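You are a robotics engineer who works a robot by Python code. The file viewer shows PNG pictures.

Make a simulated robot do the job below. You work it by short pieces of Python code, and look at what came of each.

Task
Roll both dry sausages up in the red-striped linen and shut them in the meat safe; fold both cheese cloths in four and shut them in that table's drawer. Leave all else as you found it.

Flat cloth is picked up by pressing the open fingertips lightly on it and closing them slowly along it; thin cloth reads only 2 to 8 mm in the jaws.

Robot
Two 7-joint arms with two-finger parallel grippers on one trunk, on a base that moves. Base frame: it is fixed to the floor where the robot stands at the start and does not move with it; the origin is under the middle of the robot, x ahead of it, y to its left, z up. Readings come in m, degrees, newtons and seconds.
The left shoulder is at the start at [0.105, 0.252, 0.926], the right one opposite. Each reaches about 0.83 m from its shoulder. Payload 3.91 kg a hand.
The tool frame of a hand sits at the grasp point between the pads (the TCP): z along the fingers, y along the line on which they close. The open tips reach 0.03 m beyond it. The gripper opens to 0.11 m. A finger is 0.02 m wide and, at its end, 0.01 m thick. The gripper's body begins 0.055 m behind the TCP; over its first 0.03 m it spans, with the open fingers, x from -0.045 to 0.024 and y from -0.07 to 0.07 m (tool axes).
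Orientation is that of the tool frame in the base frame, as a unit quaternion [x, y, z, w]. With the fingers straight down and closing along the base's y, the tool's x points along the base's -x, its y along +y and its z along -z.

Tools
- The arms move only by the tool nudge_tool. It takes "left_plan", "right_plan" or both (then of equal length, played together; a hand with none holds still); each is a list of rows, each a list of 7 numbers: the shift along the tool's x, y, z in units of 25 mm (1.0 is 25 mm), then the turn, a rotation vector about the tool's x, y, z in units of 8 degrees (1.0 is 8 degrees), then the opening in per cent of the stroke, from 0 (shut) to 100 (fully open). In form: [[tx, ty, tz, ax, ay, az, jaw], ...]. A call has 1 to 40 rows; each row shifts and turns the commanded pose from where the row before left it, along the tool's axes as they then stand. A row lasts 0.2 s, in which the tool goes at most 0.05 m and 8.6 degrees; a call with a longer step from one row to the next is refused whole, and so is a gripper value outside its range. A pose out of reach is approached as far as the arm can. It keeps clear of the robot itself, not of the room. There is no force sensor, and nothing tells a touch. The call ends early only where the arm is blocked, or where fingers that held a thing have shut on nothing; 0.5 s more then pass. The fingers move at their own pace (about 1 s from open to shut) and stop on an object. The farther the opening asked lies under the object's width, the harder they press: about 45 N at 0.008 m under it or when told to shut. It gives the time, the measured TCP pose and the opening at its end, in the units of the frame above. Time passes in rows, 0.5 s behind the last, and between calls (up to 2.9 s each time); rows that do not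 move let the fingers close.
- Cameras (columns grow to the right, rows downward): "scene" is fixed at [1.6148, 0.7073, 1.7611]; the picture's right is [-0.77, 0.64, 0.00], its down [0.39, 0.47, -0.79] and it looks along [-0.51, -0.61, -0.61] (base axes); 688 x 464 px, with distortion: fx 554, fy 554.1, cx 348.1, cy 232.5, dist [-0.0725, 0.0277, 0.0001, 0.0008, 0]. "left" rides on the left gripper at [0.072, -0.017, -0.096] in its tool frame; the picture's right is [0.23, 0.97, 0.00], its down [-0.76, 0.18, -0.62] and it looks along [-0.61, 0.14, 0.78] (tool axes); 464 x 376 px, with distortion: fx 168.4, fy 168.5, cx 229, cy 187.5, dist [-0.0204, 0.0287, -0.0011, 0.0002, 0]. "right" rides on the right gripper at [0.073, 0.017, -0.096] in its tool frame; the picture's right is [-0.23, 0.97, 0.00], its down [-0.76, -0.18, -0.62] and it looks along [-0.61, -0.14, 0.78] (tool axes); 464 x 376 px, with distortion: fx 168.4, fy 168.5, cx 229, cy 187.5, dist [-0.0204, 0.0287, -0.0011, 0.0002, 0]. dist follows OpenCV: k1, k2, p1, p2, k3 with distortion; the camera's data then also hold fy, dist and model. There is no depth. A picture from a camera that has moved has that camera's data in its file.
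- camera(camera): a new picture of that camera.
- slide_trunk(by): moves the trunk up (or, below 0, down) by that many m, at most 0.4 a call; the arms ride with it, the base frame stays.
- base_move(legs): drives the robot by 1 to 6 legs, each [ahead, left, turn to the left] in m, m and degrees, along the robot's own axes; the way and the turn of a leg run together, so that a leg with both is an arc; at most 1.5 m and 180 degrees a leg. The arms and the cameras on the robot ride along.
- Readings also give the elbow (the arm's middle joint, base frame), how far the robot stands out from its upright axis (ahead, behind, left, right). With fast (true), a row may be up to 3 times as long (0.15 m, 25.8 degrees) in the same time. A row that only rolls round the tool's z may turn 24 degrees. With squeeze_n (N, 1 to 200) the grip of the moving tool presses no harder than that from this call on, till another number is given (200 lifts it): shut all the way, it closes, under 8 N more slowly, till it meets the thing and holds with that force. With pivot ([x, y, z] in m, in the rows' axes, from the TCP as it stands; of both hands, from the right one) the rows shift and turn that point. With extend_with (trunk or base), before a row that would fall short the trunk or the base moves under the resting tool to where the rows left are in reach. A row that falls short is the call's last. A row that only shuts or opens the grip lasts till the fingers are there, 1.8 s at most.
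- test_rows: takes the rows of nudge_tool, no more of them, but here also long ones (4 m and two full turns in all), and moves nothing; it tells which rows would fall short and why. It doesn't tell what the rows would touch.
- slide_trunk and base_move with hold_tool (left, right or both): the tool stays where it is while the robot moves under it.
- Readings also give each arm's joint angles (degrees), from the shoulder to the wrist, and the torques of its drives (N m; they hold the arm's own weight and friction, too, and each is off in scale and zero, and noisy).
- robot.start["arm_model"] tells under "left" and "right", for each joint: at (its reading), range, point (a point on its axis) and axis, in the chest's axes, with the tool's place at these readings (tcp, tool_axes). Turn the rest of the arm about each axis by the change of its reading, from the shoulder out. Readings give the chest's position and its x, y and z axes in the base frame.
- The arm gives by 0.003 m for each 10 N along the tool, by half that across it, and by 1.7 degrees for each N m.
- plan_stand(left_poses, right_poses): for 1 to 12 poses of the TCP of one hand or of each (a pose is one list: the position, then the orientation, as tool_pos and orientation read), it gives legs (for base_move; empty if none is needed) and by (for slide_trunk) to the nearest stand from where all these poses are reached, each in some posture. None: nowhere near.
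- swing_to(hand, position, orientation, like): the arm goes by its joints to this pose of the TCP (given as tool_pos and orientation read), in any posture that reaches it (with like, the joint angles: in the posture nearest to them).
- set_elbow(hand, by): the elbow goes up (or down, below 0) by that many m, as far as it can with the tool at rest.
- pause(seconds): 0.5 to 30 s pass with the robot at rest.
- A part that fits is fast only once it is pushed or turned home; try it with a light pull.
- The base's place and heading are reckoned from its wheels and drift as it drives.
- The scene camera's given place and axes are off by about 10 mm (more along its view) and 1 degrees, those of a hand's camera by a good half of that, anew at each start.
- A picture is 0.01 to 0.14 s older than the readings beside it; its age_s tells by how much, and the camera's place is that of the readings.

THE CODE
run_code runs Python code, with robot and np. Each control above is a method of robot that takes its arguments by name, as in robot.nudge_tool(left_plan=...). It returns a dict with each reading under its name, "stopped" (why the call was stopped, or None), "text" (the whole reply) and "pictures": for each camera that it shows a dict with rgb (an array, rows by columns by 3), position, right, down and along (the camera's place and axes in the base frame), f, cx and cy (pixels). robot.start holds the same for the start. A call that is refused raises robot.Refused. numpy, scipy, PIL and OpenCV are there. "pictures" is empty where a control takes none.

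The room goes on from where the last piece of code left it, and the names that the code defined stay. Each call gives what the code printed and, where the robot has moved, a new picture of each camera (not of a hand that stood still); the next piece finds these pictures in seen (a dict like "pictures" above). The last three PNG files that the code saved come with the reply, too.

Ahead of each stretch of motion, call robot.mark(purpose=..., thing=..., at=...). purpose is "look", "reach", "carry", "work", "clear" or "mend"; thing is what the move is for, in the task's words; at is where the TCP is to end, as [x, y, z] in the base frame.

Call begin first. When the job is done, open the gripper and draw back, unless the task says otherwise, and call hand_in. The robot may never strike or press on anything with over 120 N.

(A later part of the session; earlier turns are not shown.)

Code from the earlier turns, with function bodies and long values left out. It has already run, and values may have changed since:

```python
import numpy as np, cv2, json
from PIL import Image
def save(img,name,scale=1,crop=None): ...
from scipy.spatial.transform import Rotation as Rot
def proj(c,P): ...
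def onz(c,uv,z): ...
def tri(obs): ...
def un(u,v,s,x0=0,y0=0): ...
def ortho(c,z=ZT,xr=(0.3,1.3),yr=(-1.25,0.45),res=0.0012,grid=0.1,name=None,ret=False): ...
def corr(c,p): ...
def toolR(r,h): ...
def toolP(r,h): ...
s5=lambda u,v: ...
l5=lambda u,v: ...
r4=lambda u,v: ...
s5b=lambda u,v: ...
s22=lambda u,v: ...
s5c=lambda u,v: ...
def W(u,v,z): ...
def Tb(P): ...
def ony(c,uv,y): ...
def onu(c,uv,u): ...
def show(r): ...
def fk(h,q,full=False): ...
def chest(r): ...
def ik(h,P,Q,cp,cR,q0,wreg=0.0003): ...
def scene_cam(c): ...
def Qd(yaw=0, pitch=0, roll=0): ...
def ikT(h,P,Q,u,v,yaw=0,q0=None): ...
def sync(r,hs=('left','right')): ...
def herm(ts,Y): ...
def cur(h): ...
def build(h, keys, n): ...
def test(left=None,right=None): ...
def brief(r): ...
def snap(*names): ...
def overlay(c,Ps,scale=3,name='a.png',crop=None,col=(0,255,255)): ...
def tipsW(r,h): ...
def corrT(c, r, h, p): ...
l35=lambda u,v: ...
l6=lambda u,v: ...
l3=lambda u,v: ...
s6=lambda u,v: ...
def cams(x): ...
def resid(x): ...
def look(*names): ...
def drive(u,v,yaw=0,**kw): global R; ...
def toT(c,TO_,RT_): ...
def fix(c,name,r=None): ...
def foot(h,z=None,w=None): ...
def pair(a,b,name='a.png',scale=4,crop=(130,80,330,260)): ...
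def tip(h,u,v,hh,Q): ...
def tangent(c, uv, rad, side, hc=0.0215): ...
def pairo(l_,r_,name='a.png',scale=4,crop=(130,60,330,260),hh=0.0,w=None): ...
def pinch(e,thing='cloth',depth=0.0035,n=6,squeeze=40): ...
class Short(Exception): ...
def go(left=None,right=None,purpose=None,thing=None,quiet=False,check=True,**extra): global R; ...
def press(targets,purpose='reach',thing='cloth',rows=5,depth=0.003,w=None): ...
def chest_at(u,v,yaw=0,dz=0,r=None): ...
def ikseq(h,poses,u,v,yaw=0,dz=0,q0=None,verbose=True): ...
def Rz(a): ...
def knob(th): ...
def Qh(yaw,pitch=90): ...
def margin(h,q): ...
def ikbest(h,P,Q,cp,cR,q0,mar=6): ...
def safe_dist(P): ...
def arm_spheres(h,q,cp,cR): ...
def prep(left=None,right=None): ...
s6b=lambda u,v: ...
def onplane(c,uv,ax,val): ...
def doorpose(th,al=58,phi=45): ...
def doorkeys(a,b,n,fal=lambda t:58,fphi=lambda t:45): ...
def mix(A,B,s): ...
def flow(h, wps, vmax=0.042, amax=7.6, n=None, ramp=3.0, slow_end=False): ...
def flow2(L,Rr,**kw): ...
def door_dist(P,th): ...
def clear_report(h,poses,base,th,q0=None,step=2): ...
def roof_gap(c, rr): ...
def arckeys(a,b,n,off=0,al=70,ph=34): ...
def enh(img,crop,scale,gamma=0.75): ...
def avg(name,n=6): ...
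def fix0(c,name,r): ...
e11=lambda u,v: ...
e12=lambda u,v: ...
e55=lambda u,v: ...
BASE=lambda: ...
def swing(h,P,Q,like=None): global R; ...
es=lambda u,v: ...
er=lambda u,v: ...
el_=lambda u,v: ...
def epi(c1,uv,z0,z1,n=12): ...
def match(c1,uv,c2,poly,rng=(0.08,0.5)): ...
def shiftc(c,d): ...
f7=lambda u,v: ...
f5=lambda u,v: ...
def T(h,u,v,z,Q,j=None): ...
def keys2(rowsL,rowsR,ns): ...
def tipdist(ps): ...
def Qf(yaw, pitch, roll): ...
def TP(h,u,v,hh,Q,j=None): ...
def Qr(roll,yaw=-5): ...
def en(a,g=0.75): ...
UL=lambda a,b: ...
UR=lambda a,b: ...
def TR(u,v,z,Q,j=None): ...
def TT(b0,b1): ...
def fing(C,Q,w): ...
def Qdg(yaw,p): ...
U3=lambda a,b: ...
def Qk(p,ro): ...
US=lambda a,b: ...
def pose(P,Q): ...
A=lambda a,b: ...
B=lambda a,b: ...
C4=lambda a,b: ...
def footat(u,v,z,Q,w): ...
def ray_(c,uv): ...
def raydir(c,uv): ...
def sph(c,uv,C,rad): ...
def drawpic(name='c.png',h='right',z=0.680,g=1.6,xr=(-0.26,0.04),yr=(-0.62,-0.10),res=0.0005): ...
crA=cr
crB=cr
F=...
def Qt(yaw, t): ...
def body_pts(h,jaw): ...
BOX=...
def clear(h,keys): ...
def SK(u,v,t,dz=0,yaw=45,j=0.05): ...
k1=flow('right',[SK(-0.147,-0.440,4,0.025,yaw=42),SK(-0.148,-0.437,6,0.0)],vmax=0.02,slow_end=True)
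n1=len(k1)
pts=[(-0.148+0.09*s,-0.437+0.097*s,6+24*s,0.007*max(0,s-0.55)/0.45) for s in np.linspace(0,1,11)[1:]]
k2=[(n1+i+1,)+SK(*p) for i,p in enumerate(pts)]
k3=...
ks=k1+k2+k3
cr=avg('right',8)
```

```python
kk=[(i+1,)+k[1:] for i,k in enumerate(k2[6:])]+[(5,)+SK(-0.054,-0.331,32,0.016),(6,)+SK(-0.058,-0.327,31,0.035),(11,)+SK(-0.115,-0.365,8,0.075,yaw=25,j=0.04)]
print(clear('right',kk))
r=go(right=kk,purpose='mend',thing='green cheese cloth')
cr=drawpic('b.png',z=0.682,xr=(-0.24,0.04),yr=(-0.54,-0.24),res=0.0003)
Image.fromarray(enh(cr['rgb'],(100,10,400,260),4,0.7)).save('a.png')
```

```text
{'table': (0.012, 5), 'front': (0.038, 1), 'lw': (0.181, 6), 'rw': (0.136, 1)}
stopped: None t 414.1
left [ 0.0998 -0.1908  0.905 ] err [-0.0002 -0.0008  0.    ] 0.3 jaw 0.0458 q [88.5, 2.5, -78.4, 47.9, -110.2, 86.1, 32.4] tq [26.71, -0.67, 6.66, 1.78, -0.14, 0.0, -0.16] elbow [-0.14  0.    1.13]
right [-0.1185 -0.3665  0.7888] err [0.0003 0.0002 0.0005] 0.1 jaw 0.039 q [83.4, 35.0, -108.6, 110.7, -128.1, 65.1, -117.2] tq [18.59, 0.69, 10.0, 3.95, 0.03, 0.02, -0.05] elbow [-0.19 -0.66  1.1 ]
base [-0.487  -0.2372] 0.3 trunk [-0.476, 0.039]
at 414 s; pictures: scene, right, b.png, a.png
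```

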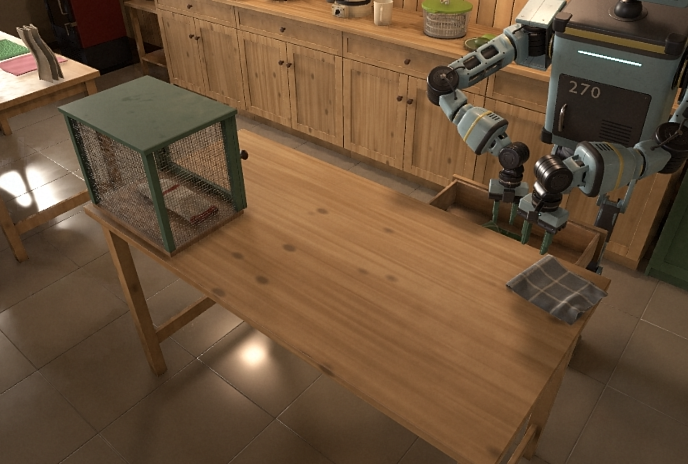

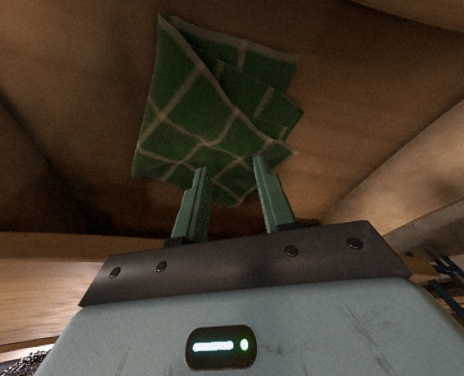

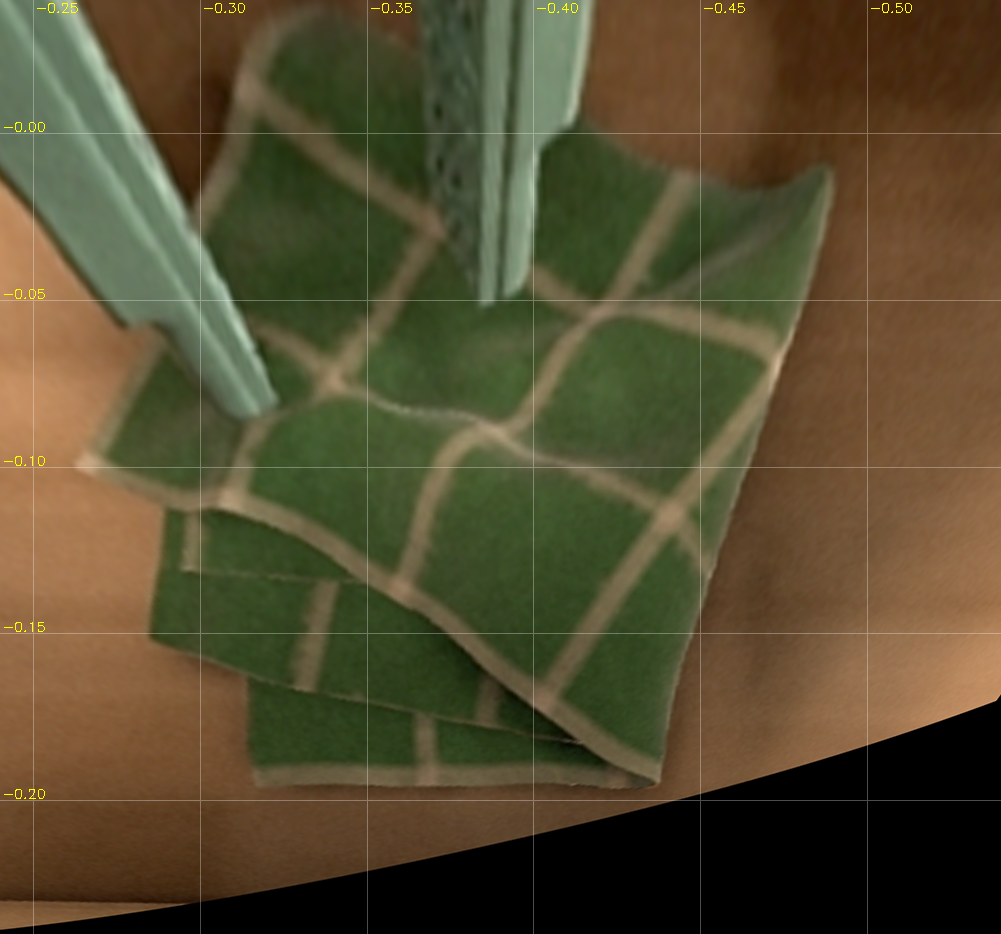

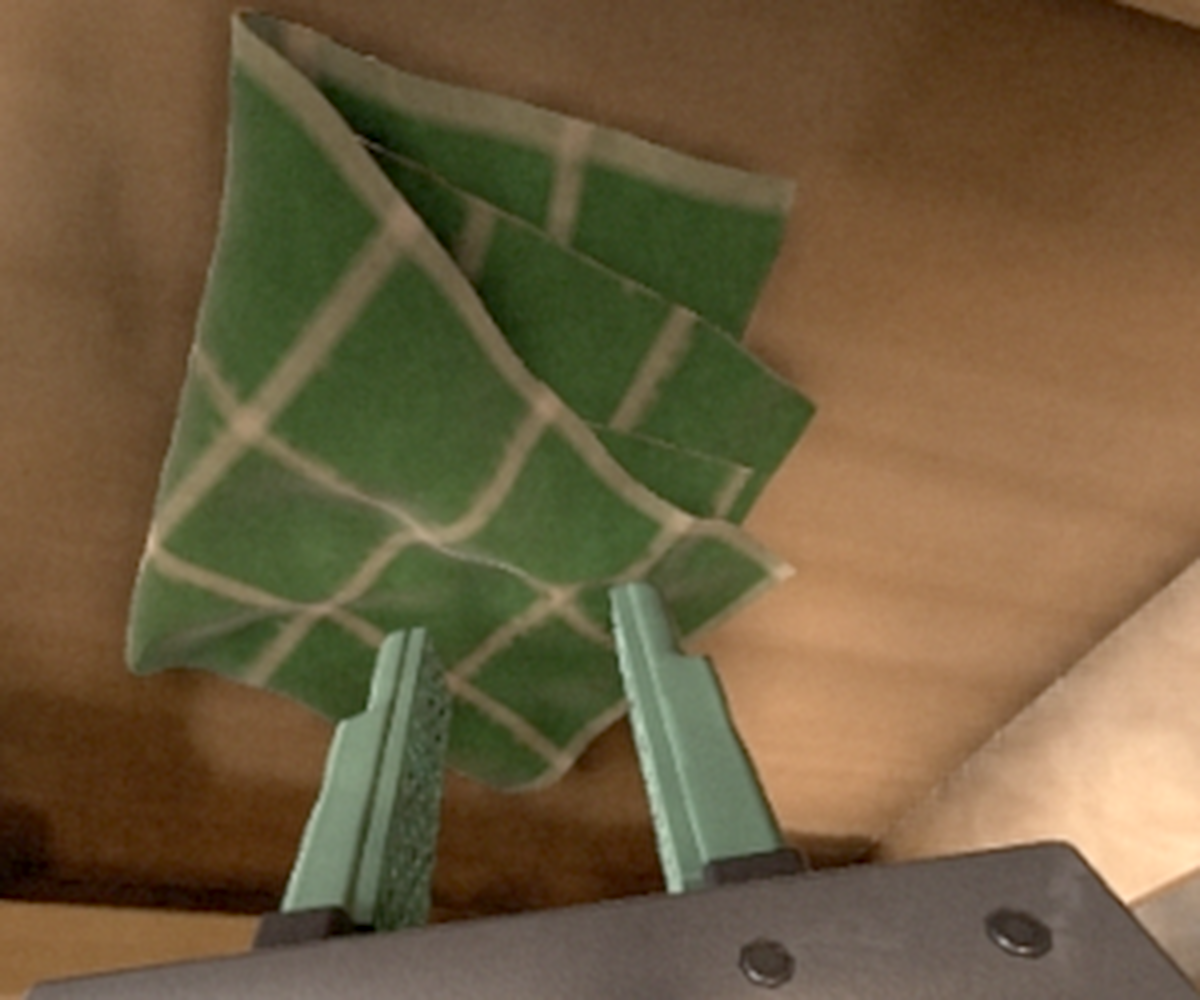

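```python
crA=cr
QB=Qd(0,0,2)
k=flow('right',[TR(-0.105,-0.30,0.745,Qd(10,3,1),0.03),TR(-0.094,-0.264,0.715,QB,0.02)],vmax=0.035)
print(clear('right',k))
r=go(right=k,purpose='mend',thing='green cheese cloth')
cr=drawpic('b.png',z=0.677,xr=(-0.24,0.04),yr=(-0.54,-0.22),res=0.0003);crB=cr
c=dict(cr);c['rgb']=(np.clip(cr['rgb']/255.*2.0,0,1)**0.8*255).astype(np.uint8)
overlay(c,foot('right',0.676),scale=4,name='a.png',crop=(20,0,320,250))
```

```text
{'table': (0.041, 6), 'front': (0.088, 6), 'lw': (0.107, 6), 'rw': (0.19, 1)}
stopped: None t 415.9
left [ 0.0998 -0.1908  0.9051] err [-0.0002 -0.0008  0.0001] 0.3 jaw 0.0458 q [88.5, 2.5, -78.4, 47.9, -110.2, 86.1, 32.4] tq [26.25, -1.28, 6.68, 1.76, -0.14, 0.0, -0.1] elbow [-0.14  0.    1.13]
right [-0.0929 -0.2649  0.7447] err [ 0.0011  0.0002 -0.0003] 0.2 jaw 0.019 q [75.9, 14.9, -101.1, 85.1, -118.6, 68.6, -101.8] tq [20.87, -0.74, 9.62, 4.11, -0.07, -0.01, -0.03] elbow [-0.17 -0.54  1.05]
base [-0.487  -0.2372] 0.3 trunk [-0.476, 0.039]
at 416 s; pictures: scene, right, b.png, a.png
```

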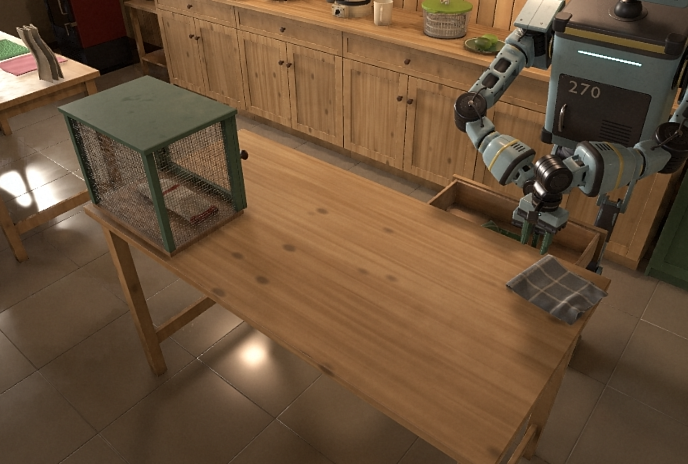

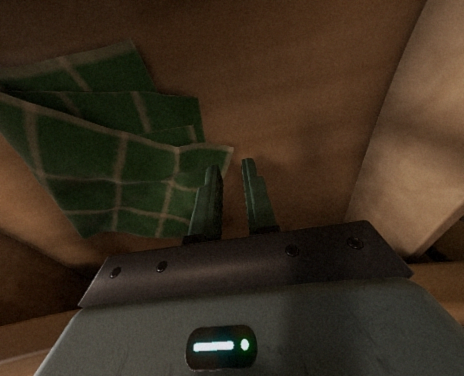

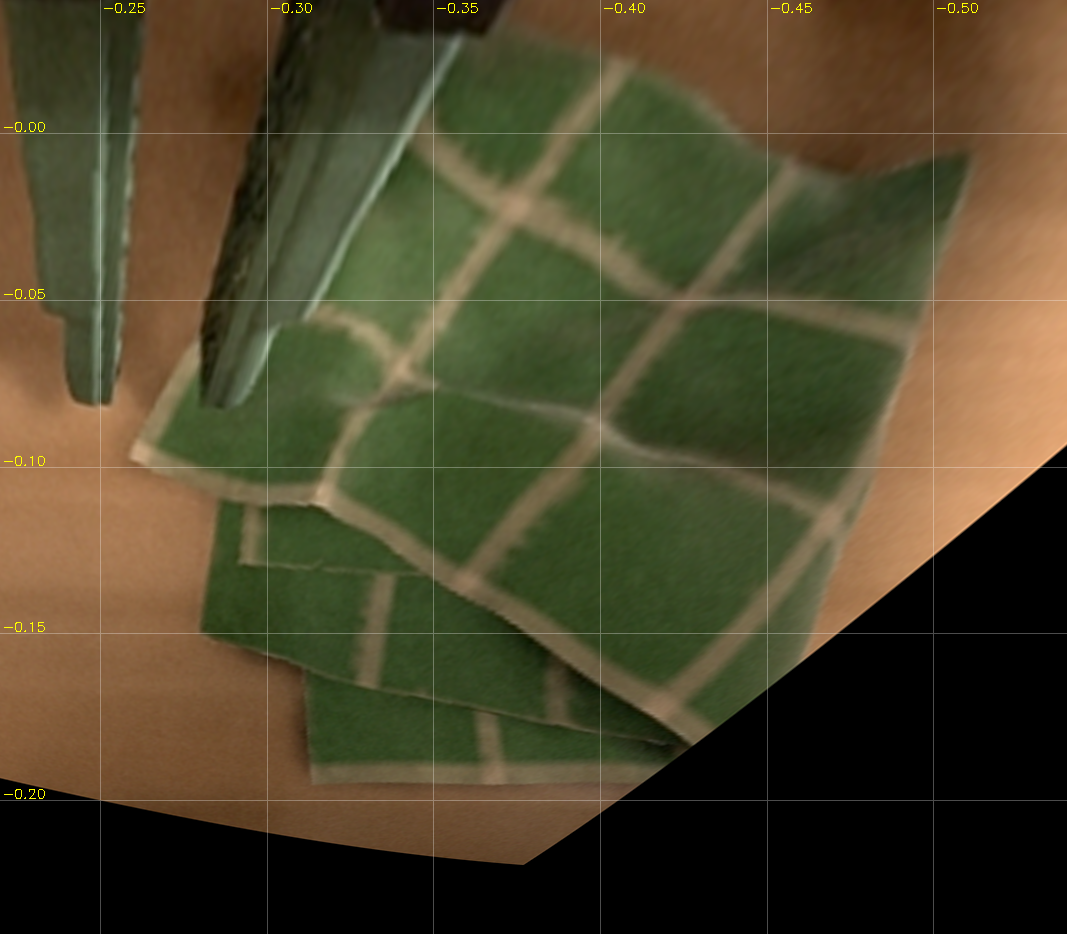

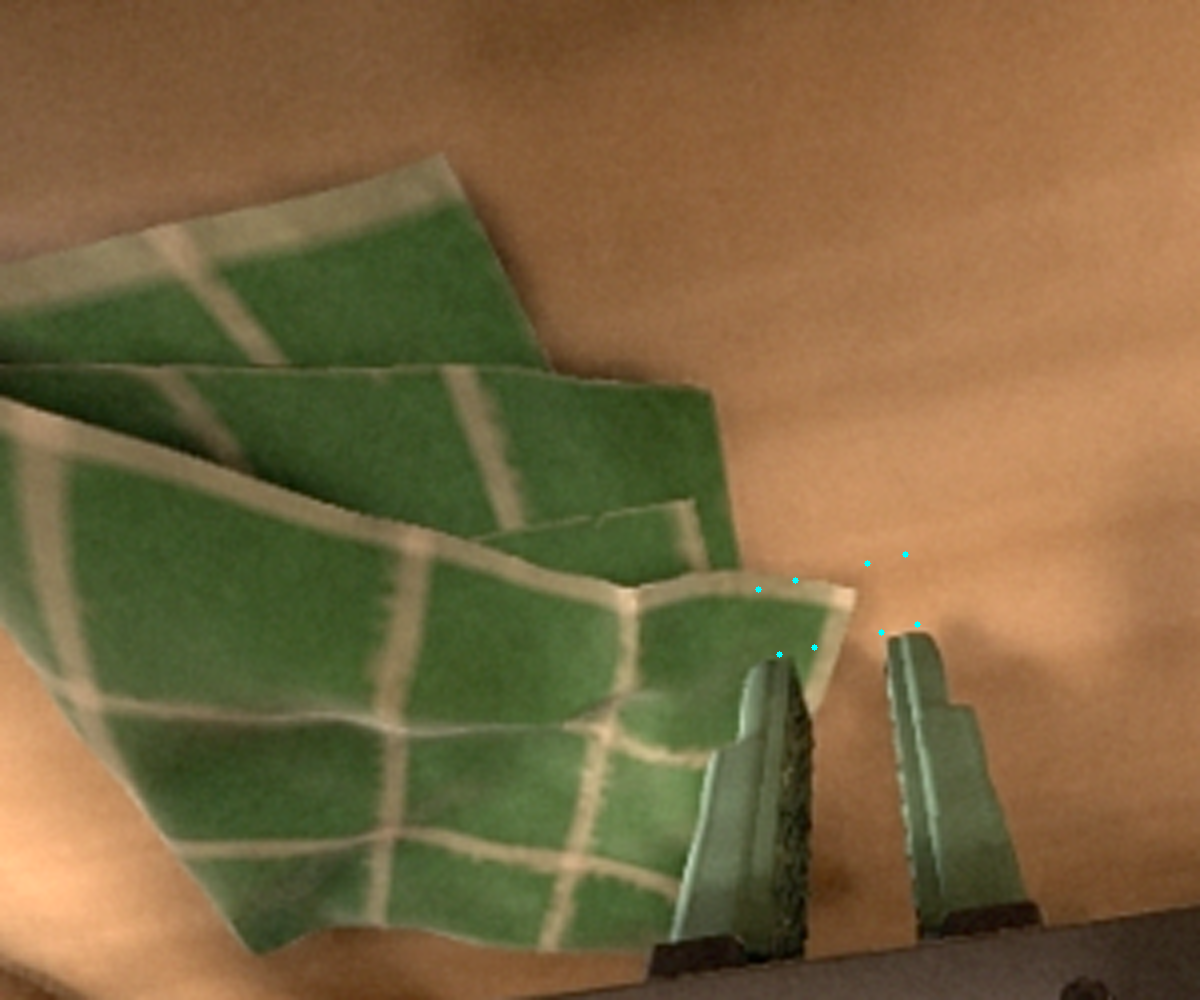

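```python
k=[(2,)+TR(-0.091,-0.261,0.688,QB,0.02),(4,)+TR(-0.091,-0.261,0.673,QB,0.02),(5,)+TR(-0.091,-0.261,0.673,QB,0.02),(6,)+TR(-0.097,-0.261,0.673,QB,0.02),(11,)+TR(-0.158,-0.266,0.673,QB,0.02),(12,)+TR(-0.164,-0.267,0.673,QB,0.02)]
print(clear('right',k))
r=go(right=k,purpose='mend',thing='green cheese cloth')
cr=drawpic('b.png',z=0.677,xr=(-0.24,0.04),yr=(-0.54,-0.22),res=0.0003)
Image.fromarray(enh(cr['rgb'],(0,20,300,270),4,0.7)).save('a.png')
```

```text
{'table': (0.038, 2), 'front': (0.02, 12), 'lw': (0.096, 6), 'rw': (0.267, 12)}
stopped: None t 418.8
left [ 0.0997 -0.1906  0.905 ] err [-0.0003 -0.0006  0.    ] 0.2 jaw 0.0458 q [88.5, 2.5, -78.4, 47.9, -110.2, 86.1, 32.4] tq [26.66, -0.71, 6.95, 1.67, -0.13, 0.02, -0.09] elbow [-0.14  0.    1.13]
right [-0.1613 -0.2661  0.707 ] err [0.0027 0.002  0.004 ] 0.5 jaw 0.0188 q [70.3, 16.0, -105.6, 91.6, -128.0, 67.3, -92.1] tq [11.58, 0.25, 4.38, 3.72, 0.68, 0.17, 0.09] elbow [-0.2  -0.55  1.02]
base [-0.487  -0.2372] 0.3 trunk [-0.476, 0.039]
at 419 s; pictures: scene, right, b.png, a.png
```

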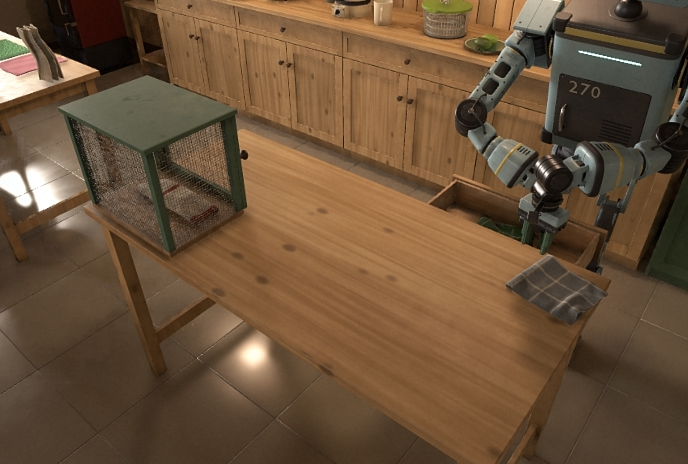

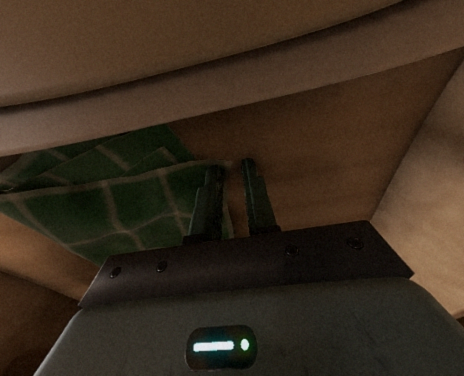

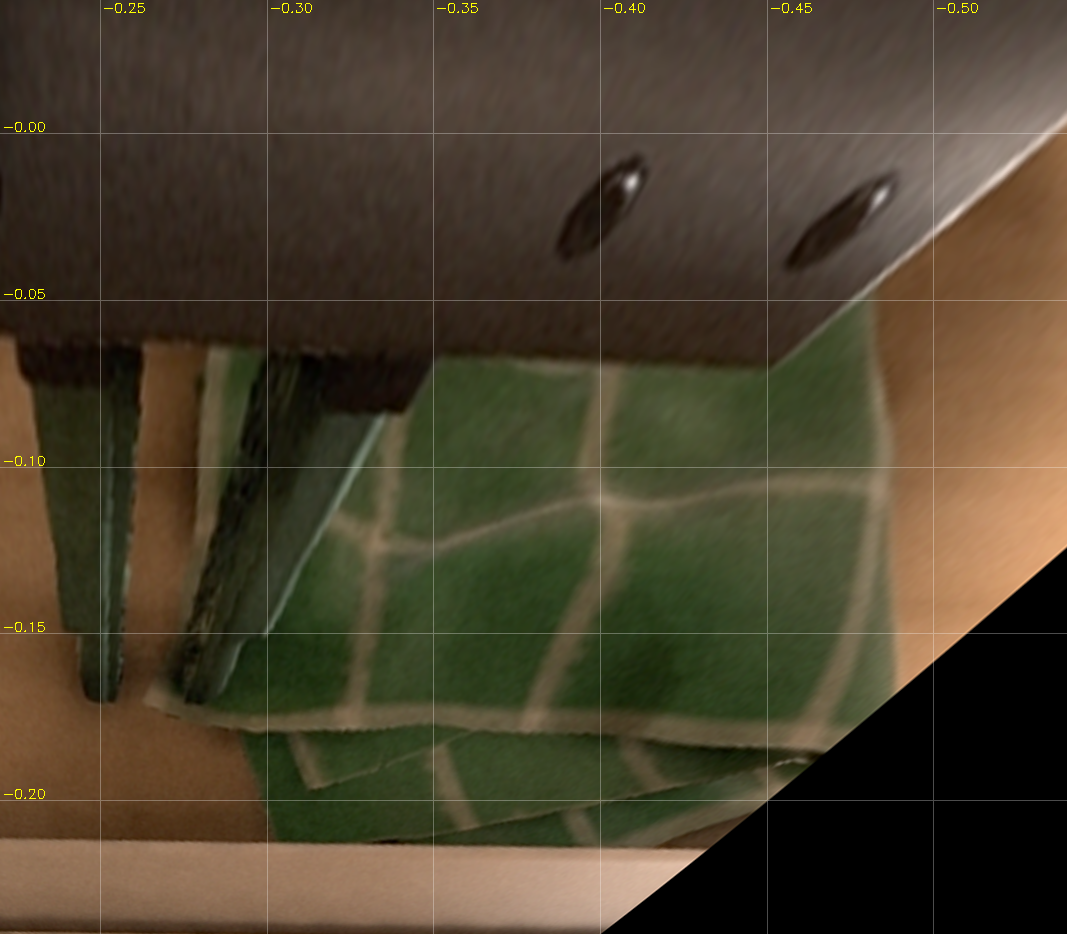

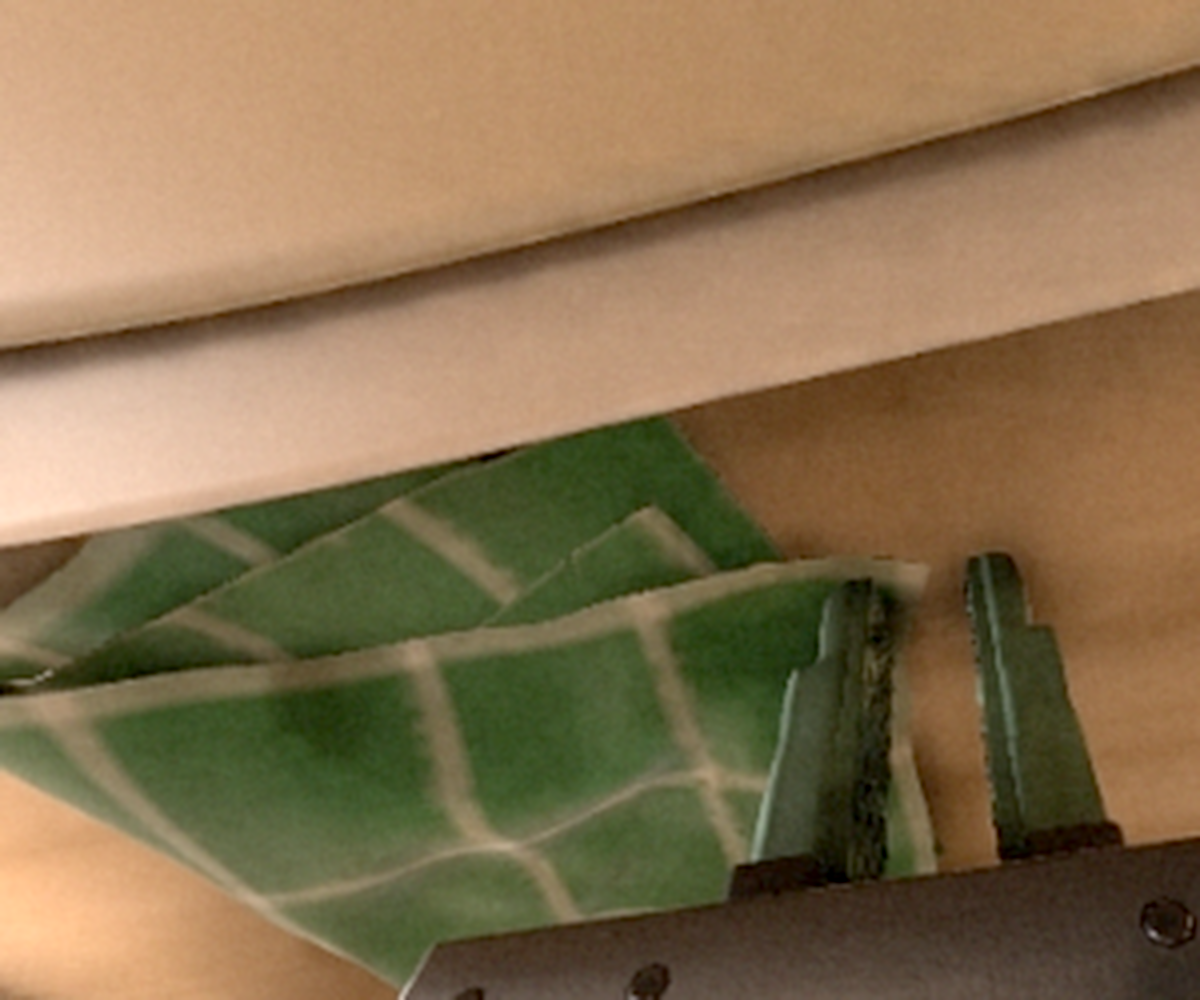

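```python
k=flow('right',[TR(-0.162,-0.266,0.695,QB,0.02),TR(-0.145,-0.31,0.738,Qd(3,0,0),0.05),TR(-0.120,-0.39,0.745,Qd(8,0,0),0.08)],vmax=0.035)
print(clear('right',k))
r=go(right=k,purpose='mend',thing='green cheese cloth')
cr=drawpic('b.png',z=0.680,xr=(-0.26,0.04),yr=(-0.56,-0.22),res=0.0003);crA=cr
Image.fromarray(enh(cr['rgb'],(120,10,420,250),4,0.7)).save('a.png')
```

```text
{'table': (0.065, 7), 'front': (0.031, 1), 'lw': (0.102, 1), 'rw': (0.149, 7)}
stopped: None t 420.6
left [ 0.1001 -0.1906  0.9055] err [ 0.0001 -0.0006  0.0005] 0.2 jaw 0.0458 q [88.5, 2.5, -78.4, 47.9, -110.2, 86.1, 32.4] tq [26.98, -1.35, 7.11, 1.59, -0.11, 0.0, -0.11] elbow [-0.14  0.    1.13]
right [-0.1194 -0.39    0.7751] err [ 0.0006 -0.      0.0001] 0.4 jaw 0.08 q [80.8, 36.1, -105.2, 105.7, -120.0, 68.1, -109.1] tq [18.41, 1.56, 9.75, 3.43, -0.04, 0.18, 0.03] elbow [-0.2  -0.66  1.09]
base [-0.487  -0.2372] 0.3 trunk [-0.476, 0.039]
at 421 s; pictures: scene, right, b.png, a.png
```

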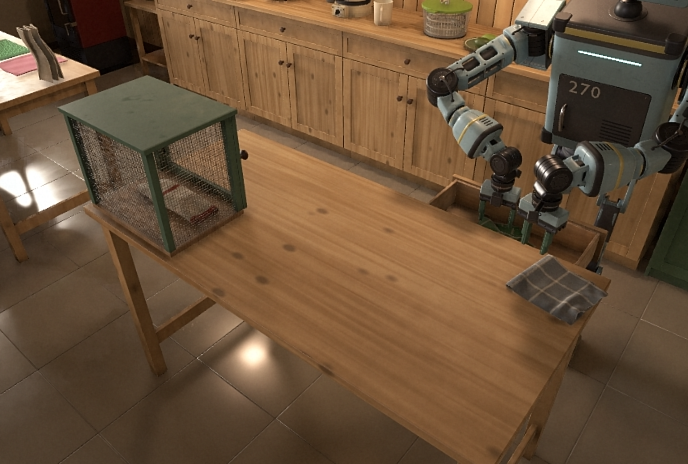

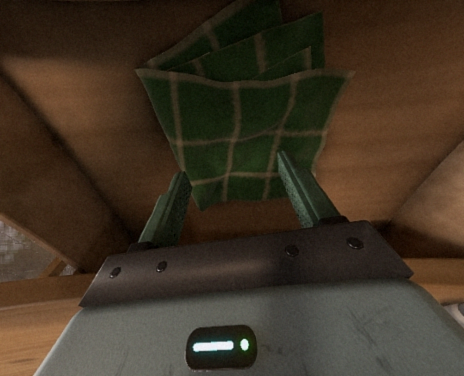

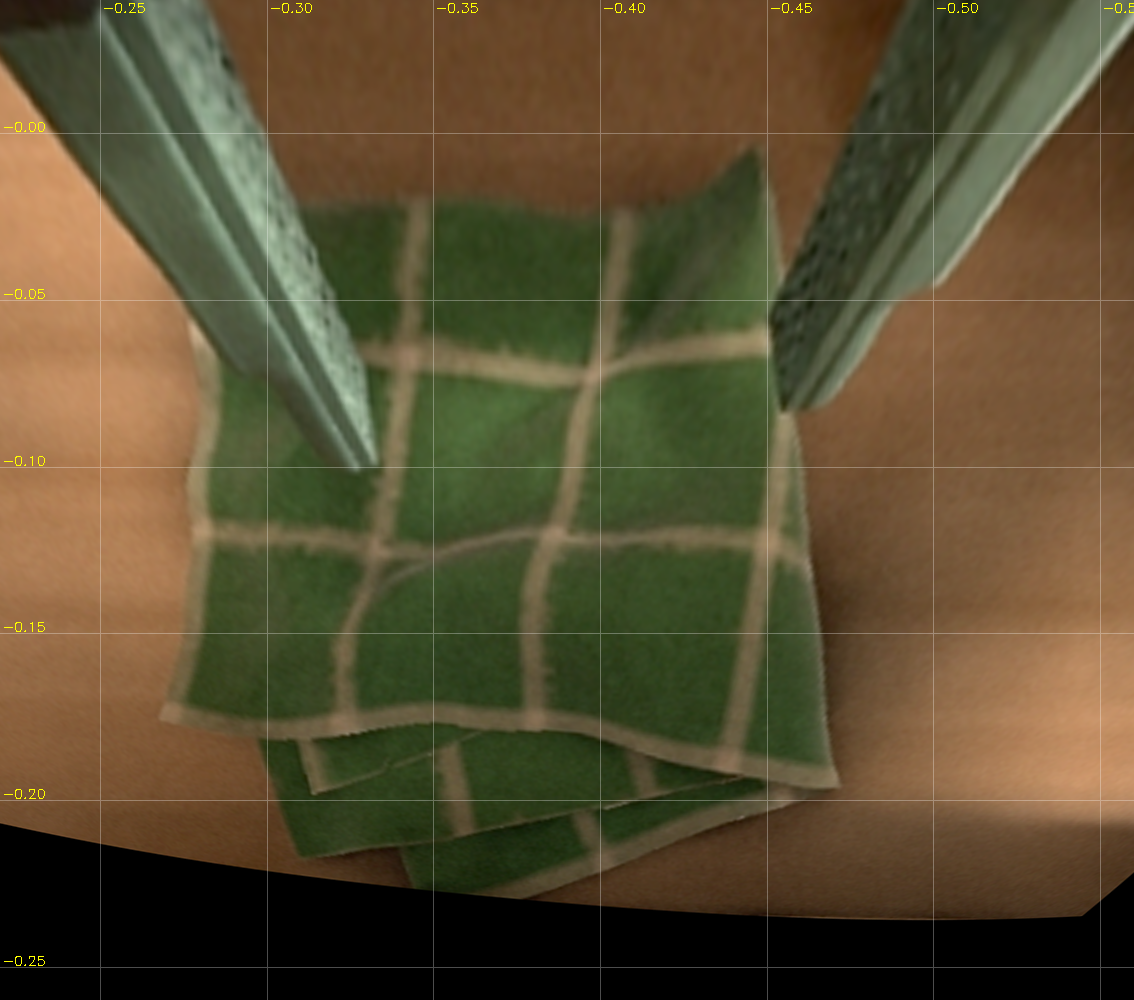

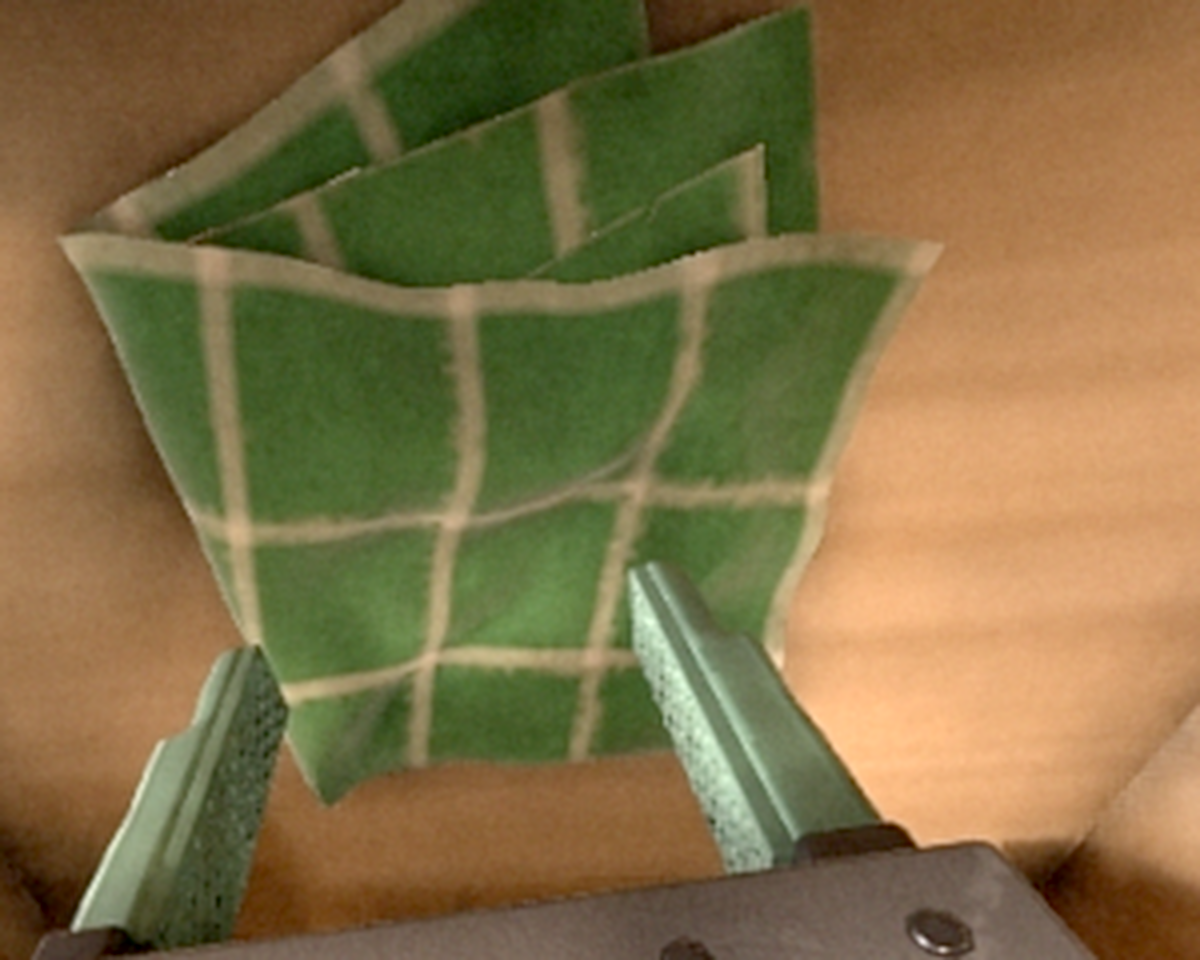

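```python
k=[(2,)+TR(-0.118,-0.386,0.70,Qd(8),0.07),(4,)+TR(-0.118,-0.385,0.675,Qd(8),0.07),(5,)+TR(-0.118,-0.385,0.675,Qd(8),0.07),(6,)+TR(-0.116,-0.389,0.675,Qd(6.5),0.07),(11,)+TR(-0.103,-0.440,0.675,Qd(-9),0.07),(12,)+TR(-0.102,-0.444,0.675,Qd(-10),0.07),(14,)+TR(-0.104,-0.444,0.70,Qd(-14),0.065),(21,)+TR(-0.140,-0.425,0.735,Qd(-60),0.04)]
print(clear('right',k));test(right=k)
r=go(right=k,purpose='mend',thing='green cheese cloth')
cr=drawpic('b.png',z=0.680,xr=(-0.26,0.04),yr=(-0.60,-0.26),res=0.0003);crB=cr
save((np.clip(cr['rgb']/255.*1.8,0,1)**0.8*255).astype(np.uint8),'a.png',2.5)
```

```text
{'table': (0.039, 14), 'front': (0.043, 5), 'lw': (0.211, 4), 'rw': (0.087, 12)}
rows stretched to 24
every row is in reach
rows stretched to 24
stopped: None t 425.8
left [ 0.1    -0.1907  0.9054] err [-0.     -0.0007  0.0004] 0.3 jaw 0.0458 q [88.5, 2.5, -78.4, 47.9, -110.2, 86.1, 32.4] tq [27.31, -0.67, 6.81, 1.86, -0.12, -0.02, -0.08] elbow [-0.14  0.    1.13]
right [-0.1399 -0.4247  0.7649] err [ 0.0001  0.0003 -0.0001] 0.3 jaw 0.0398 q [69.8, 43.2, -94.9, 109.5, -126.5, 72.5, -46.4] tq [15.81, 2.74, 9.61, 4.89, -0.02, 0.14, 0.0] elbow [-0.25 -0.69  1.06]
base [-0.487  -0.2372] 0.3 trunk [-0.476, 0.039]
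at 426 s; pictures: scene, right, b.png, a.png
```

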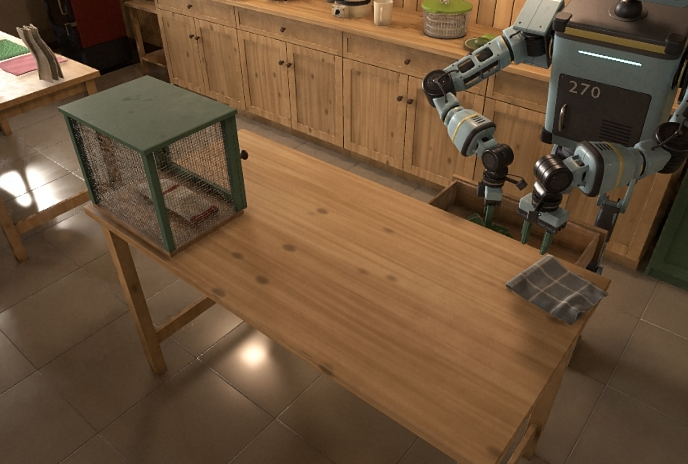

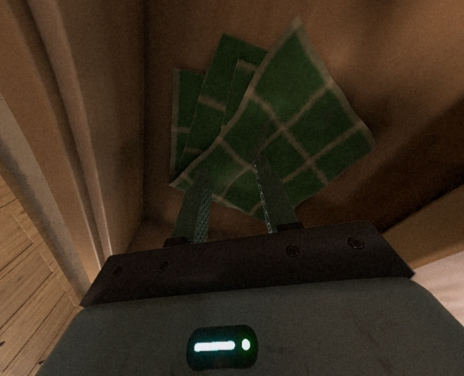

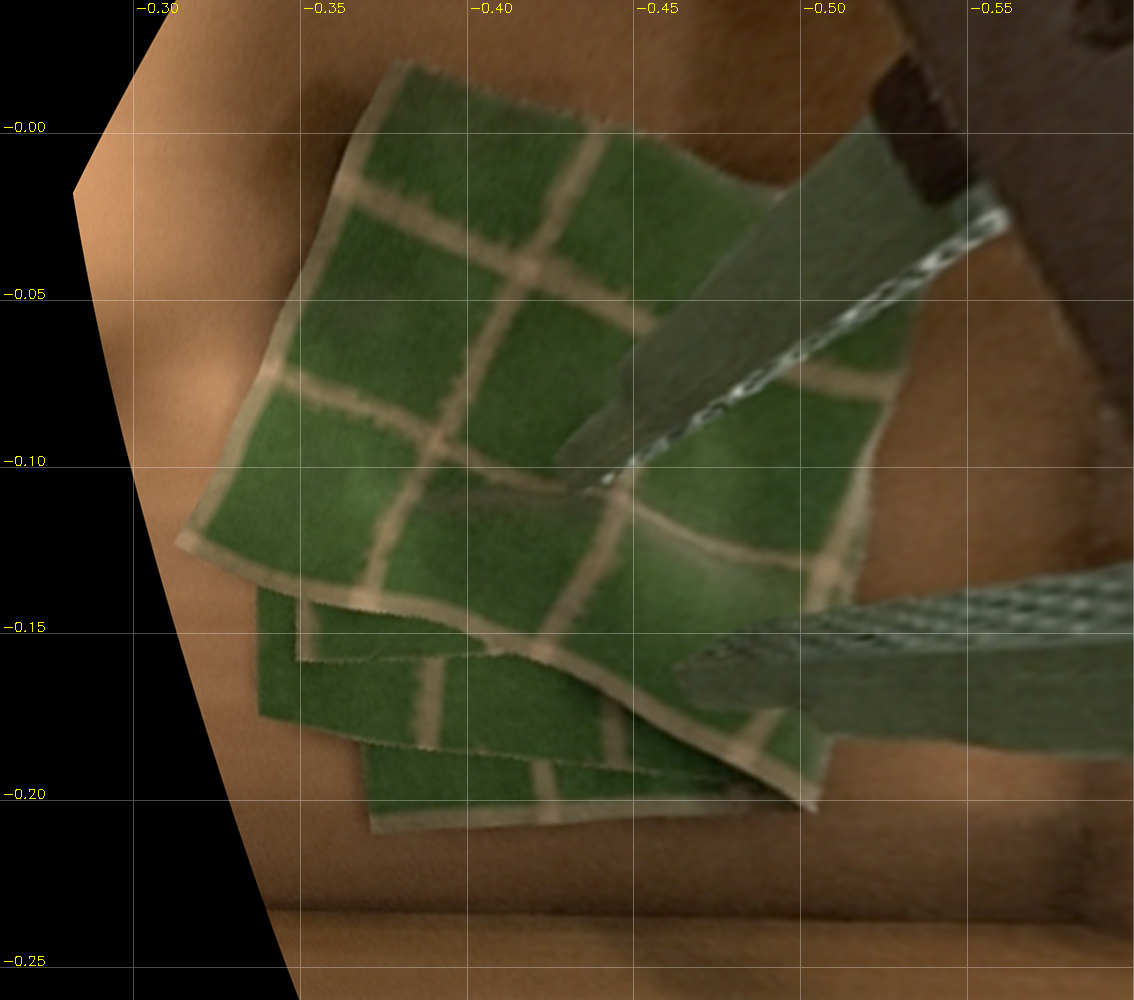

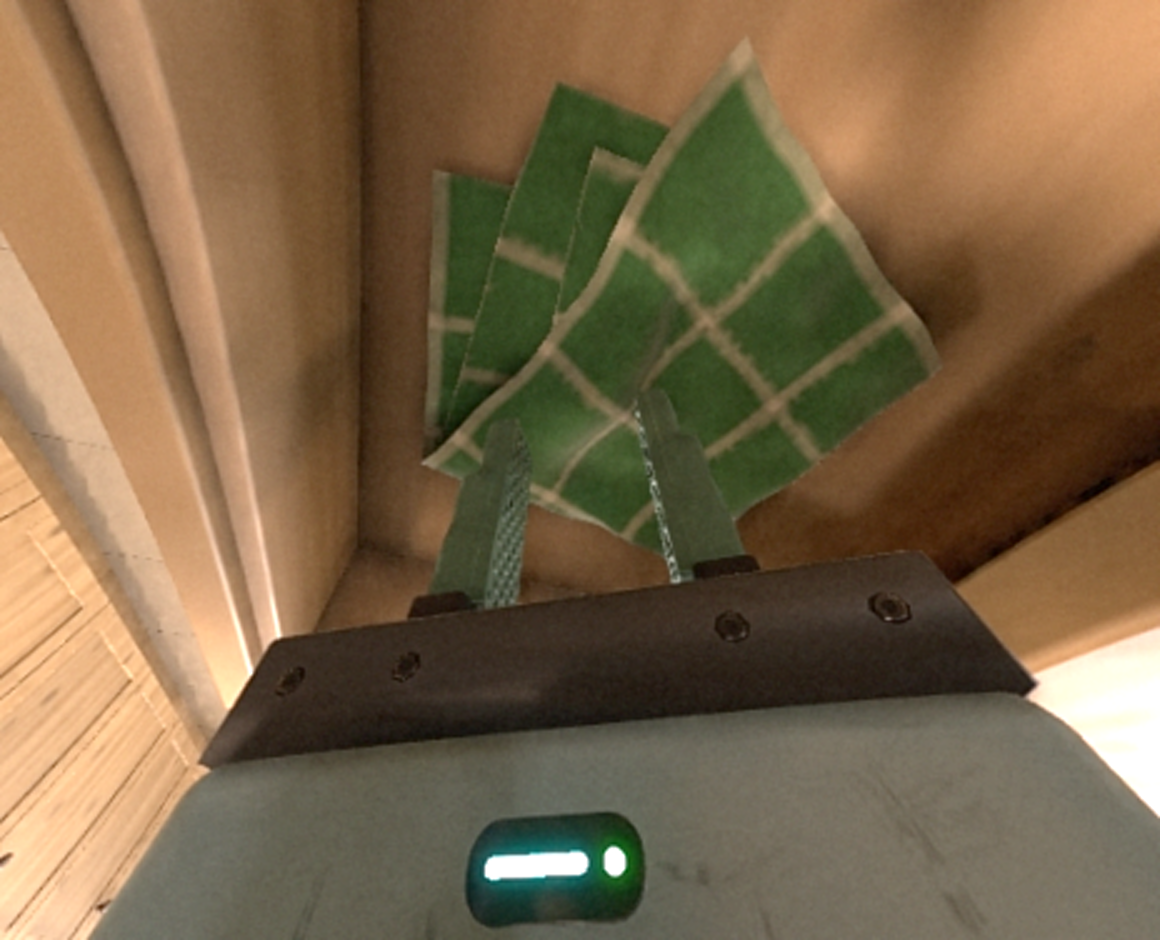

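```python
QP=Qd(-108)
nrm=np.array([0.951,-0.309]);E=np.array([-0.156,-0.423]);Cc=E+0.008*nrm
k=flow('right',[TR(Cc[0],Cc[1],0.712,QP,0.036)],vmax=0.03)
print(clear('right',k))
r=go(right=k,purpose='mend',thing='green cheese cloth')
cr=avg('right',10);crC=cr
c=dict(cr);c['rgb']=(np.clip(cr['rgb']/255.*2.0,0,1)**0.8*255).astype(np.uint8)
overlay(c,foot('right',0.679),scale=4,name='a.png',crop=(100,0,400,250))
ortho(c,z=0.680,xr=(-0.26,0.04),yr=(-0.60,-0.26),res=0.0003,grid=0.05,name='b.png')
```

```text
{'table': (0.065, 1), 'front': (0.035, 9), 'lw': (0.233, 5), 'rw': (0.113, 9)}
stopped: None t 428.0
left [ 0.1    -0.1907  0.9053] err [-0.     -0.0007  0.0003] 0.2 jaw 0.0458 q [88.5, 2.5, -78.4, 47.9, -110.2, 86.1, 32.4] tq [26.66, -1.3, 6.69, 1.62, -0.17, 0.02, -0.1] elbow [-0.14  0.    1.13]
right [-0.1477 -0.4252  0.7414] err [ 0.0006  0.0003 -0.0006] 0.4 jaw 0.0368 q [59.6, 42.5, -85.9, 107.3, -131.9, 74.7, -2.5] tq [15.16, 2.81, 8.56, 5.11, -0.06, 0.03, -0.02] elbow [-0.27 -0.69  1.03]
base [-0.487  -0.2372] 0.3 trunk [-0.476, 0.039]
at 428 s; pictures: scene, right, a.png, b.png
```

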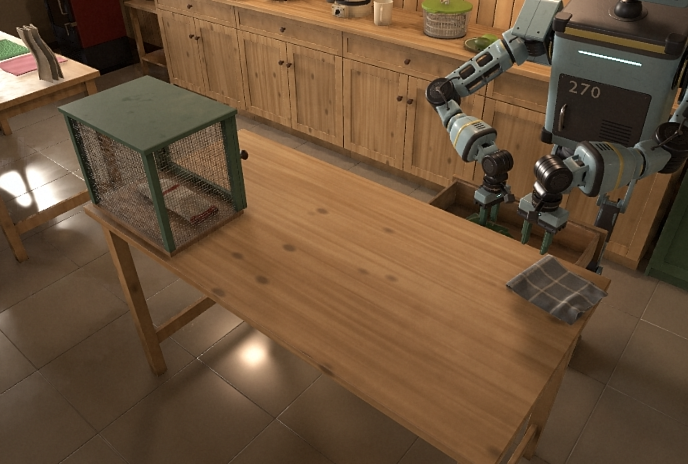

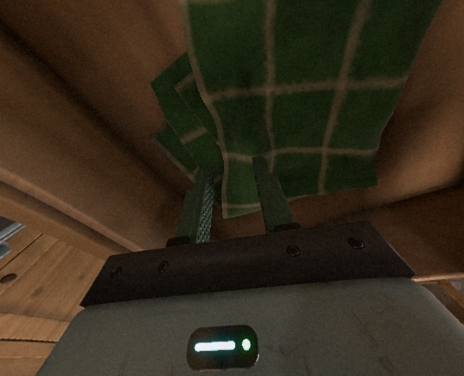

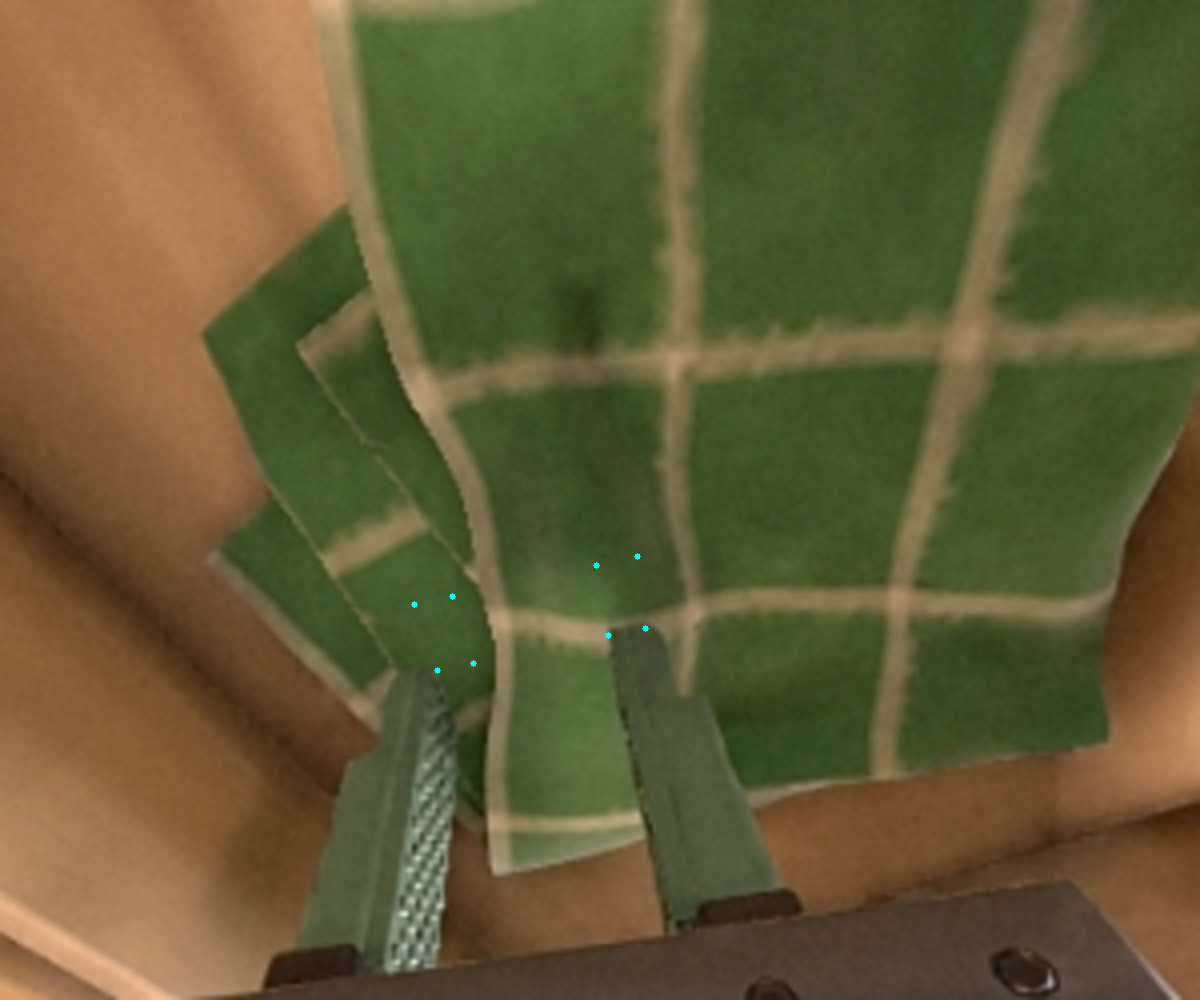

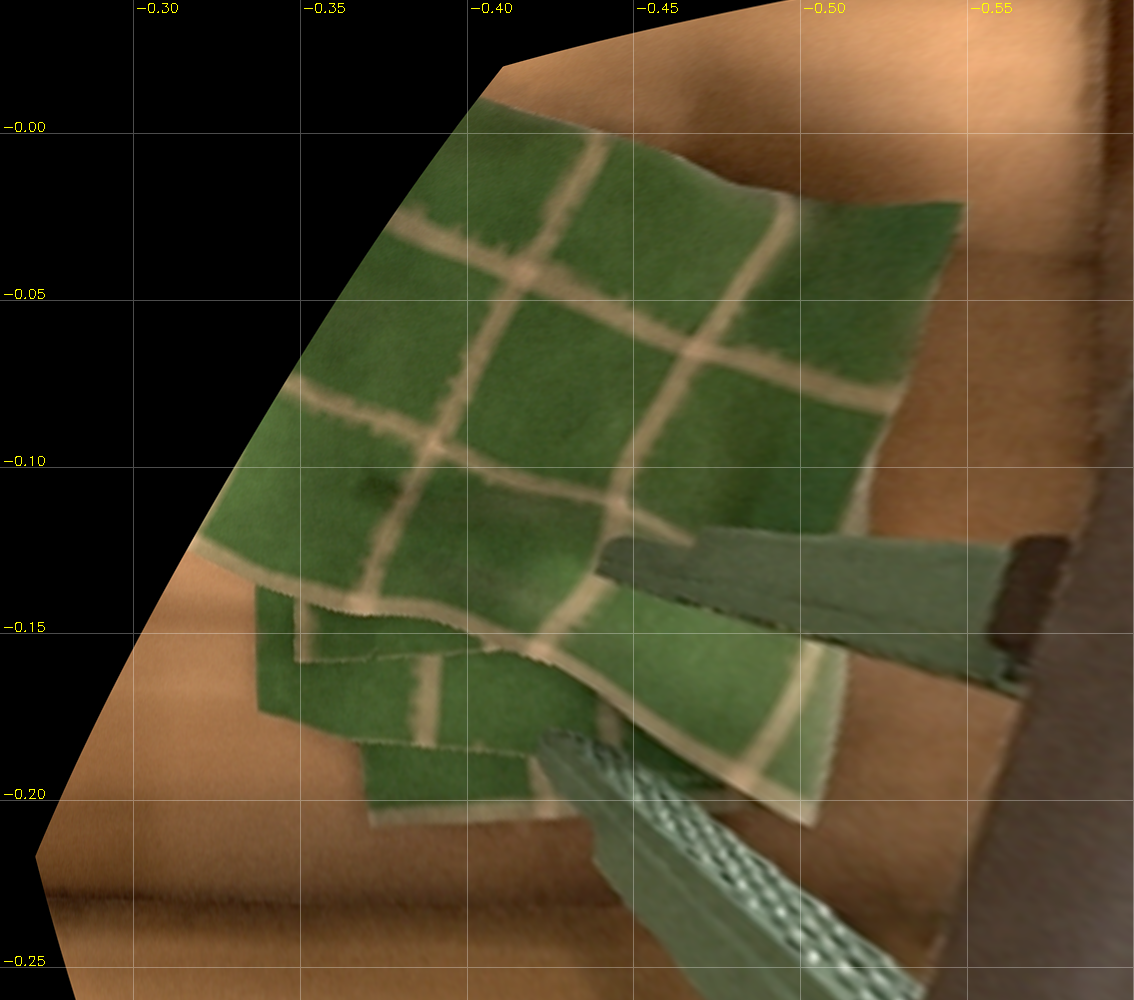

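```python
E=np.array([-0.159,-0.429]);C0=E+0.008*nrm;C1=E+0.025*nrm
k=[(2,)+TR(*C0,0.686,QP,0.036),(4,)+TR(*C0,0.6745,QP,0.036),(5,)+TR(*C0,0.6745,QP,0.036),(12,)+TR(*C1,0.6745,QP,0.0)]
r=go(right=k,purpose='work',thing='green cheese cloth',squeeze_n=40)
cr=avg('right',8);Image.fromarray(enh(cr['rgb'],(100,0,400,250),4,0.7)).save('a.png')
```

```text
stopped: None t 430.8
left [ 0.0994 -0.1905  0.9056] err [-0.0006 -0.0005  0.0006] 0.3 jaw 0.0458 q [88.4, 2.4, -78.4, 47.7, -110.2, 86.0, 32.3] tq [26.99, -0.82, 6.99, 1.96, -0.14, 0.0, -0.1] elbow [-0.14  0.    1.13]
right [-0.1354 -0.4344  0.7077] err [-0.0002  0.0023  0.0032] 0.3 jaw 0.0022 q [59.0, 40.7, -87.4, 99.2, -131.1, 69.3, -6.6] tq [13.69, 3.7, 6.74, 0.99, -0.73, 0.03, -0.04] elbow [-0.27 -0.68  1.02]
base [-0.487  -0.2372] 0.3 trunk [-0.476, 0.039]
at 431 s; pictures: scene, right, a.png
```

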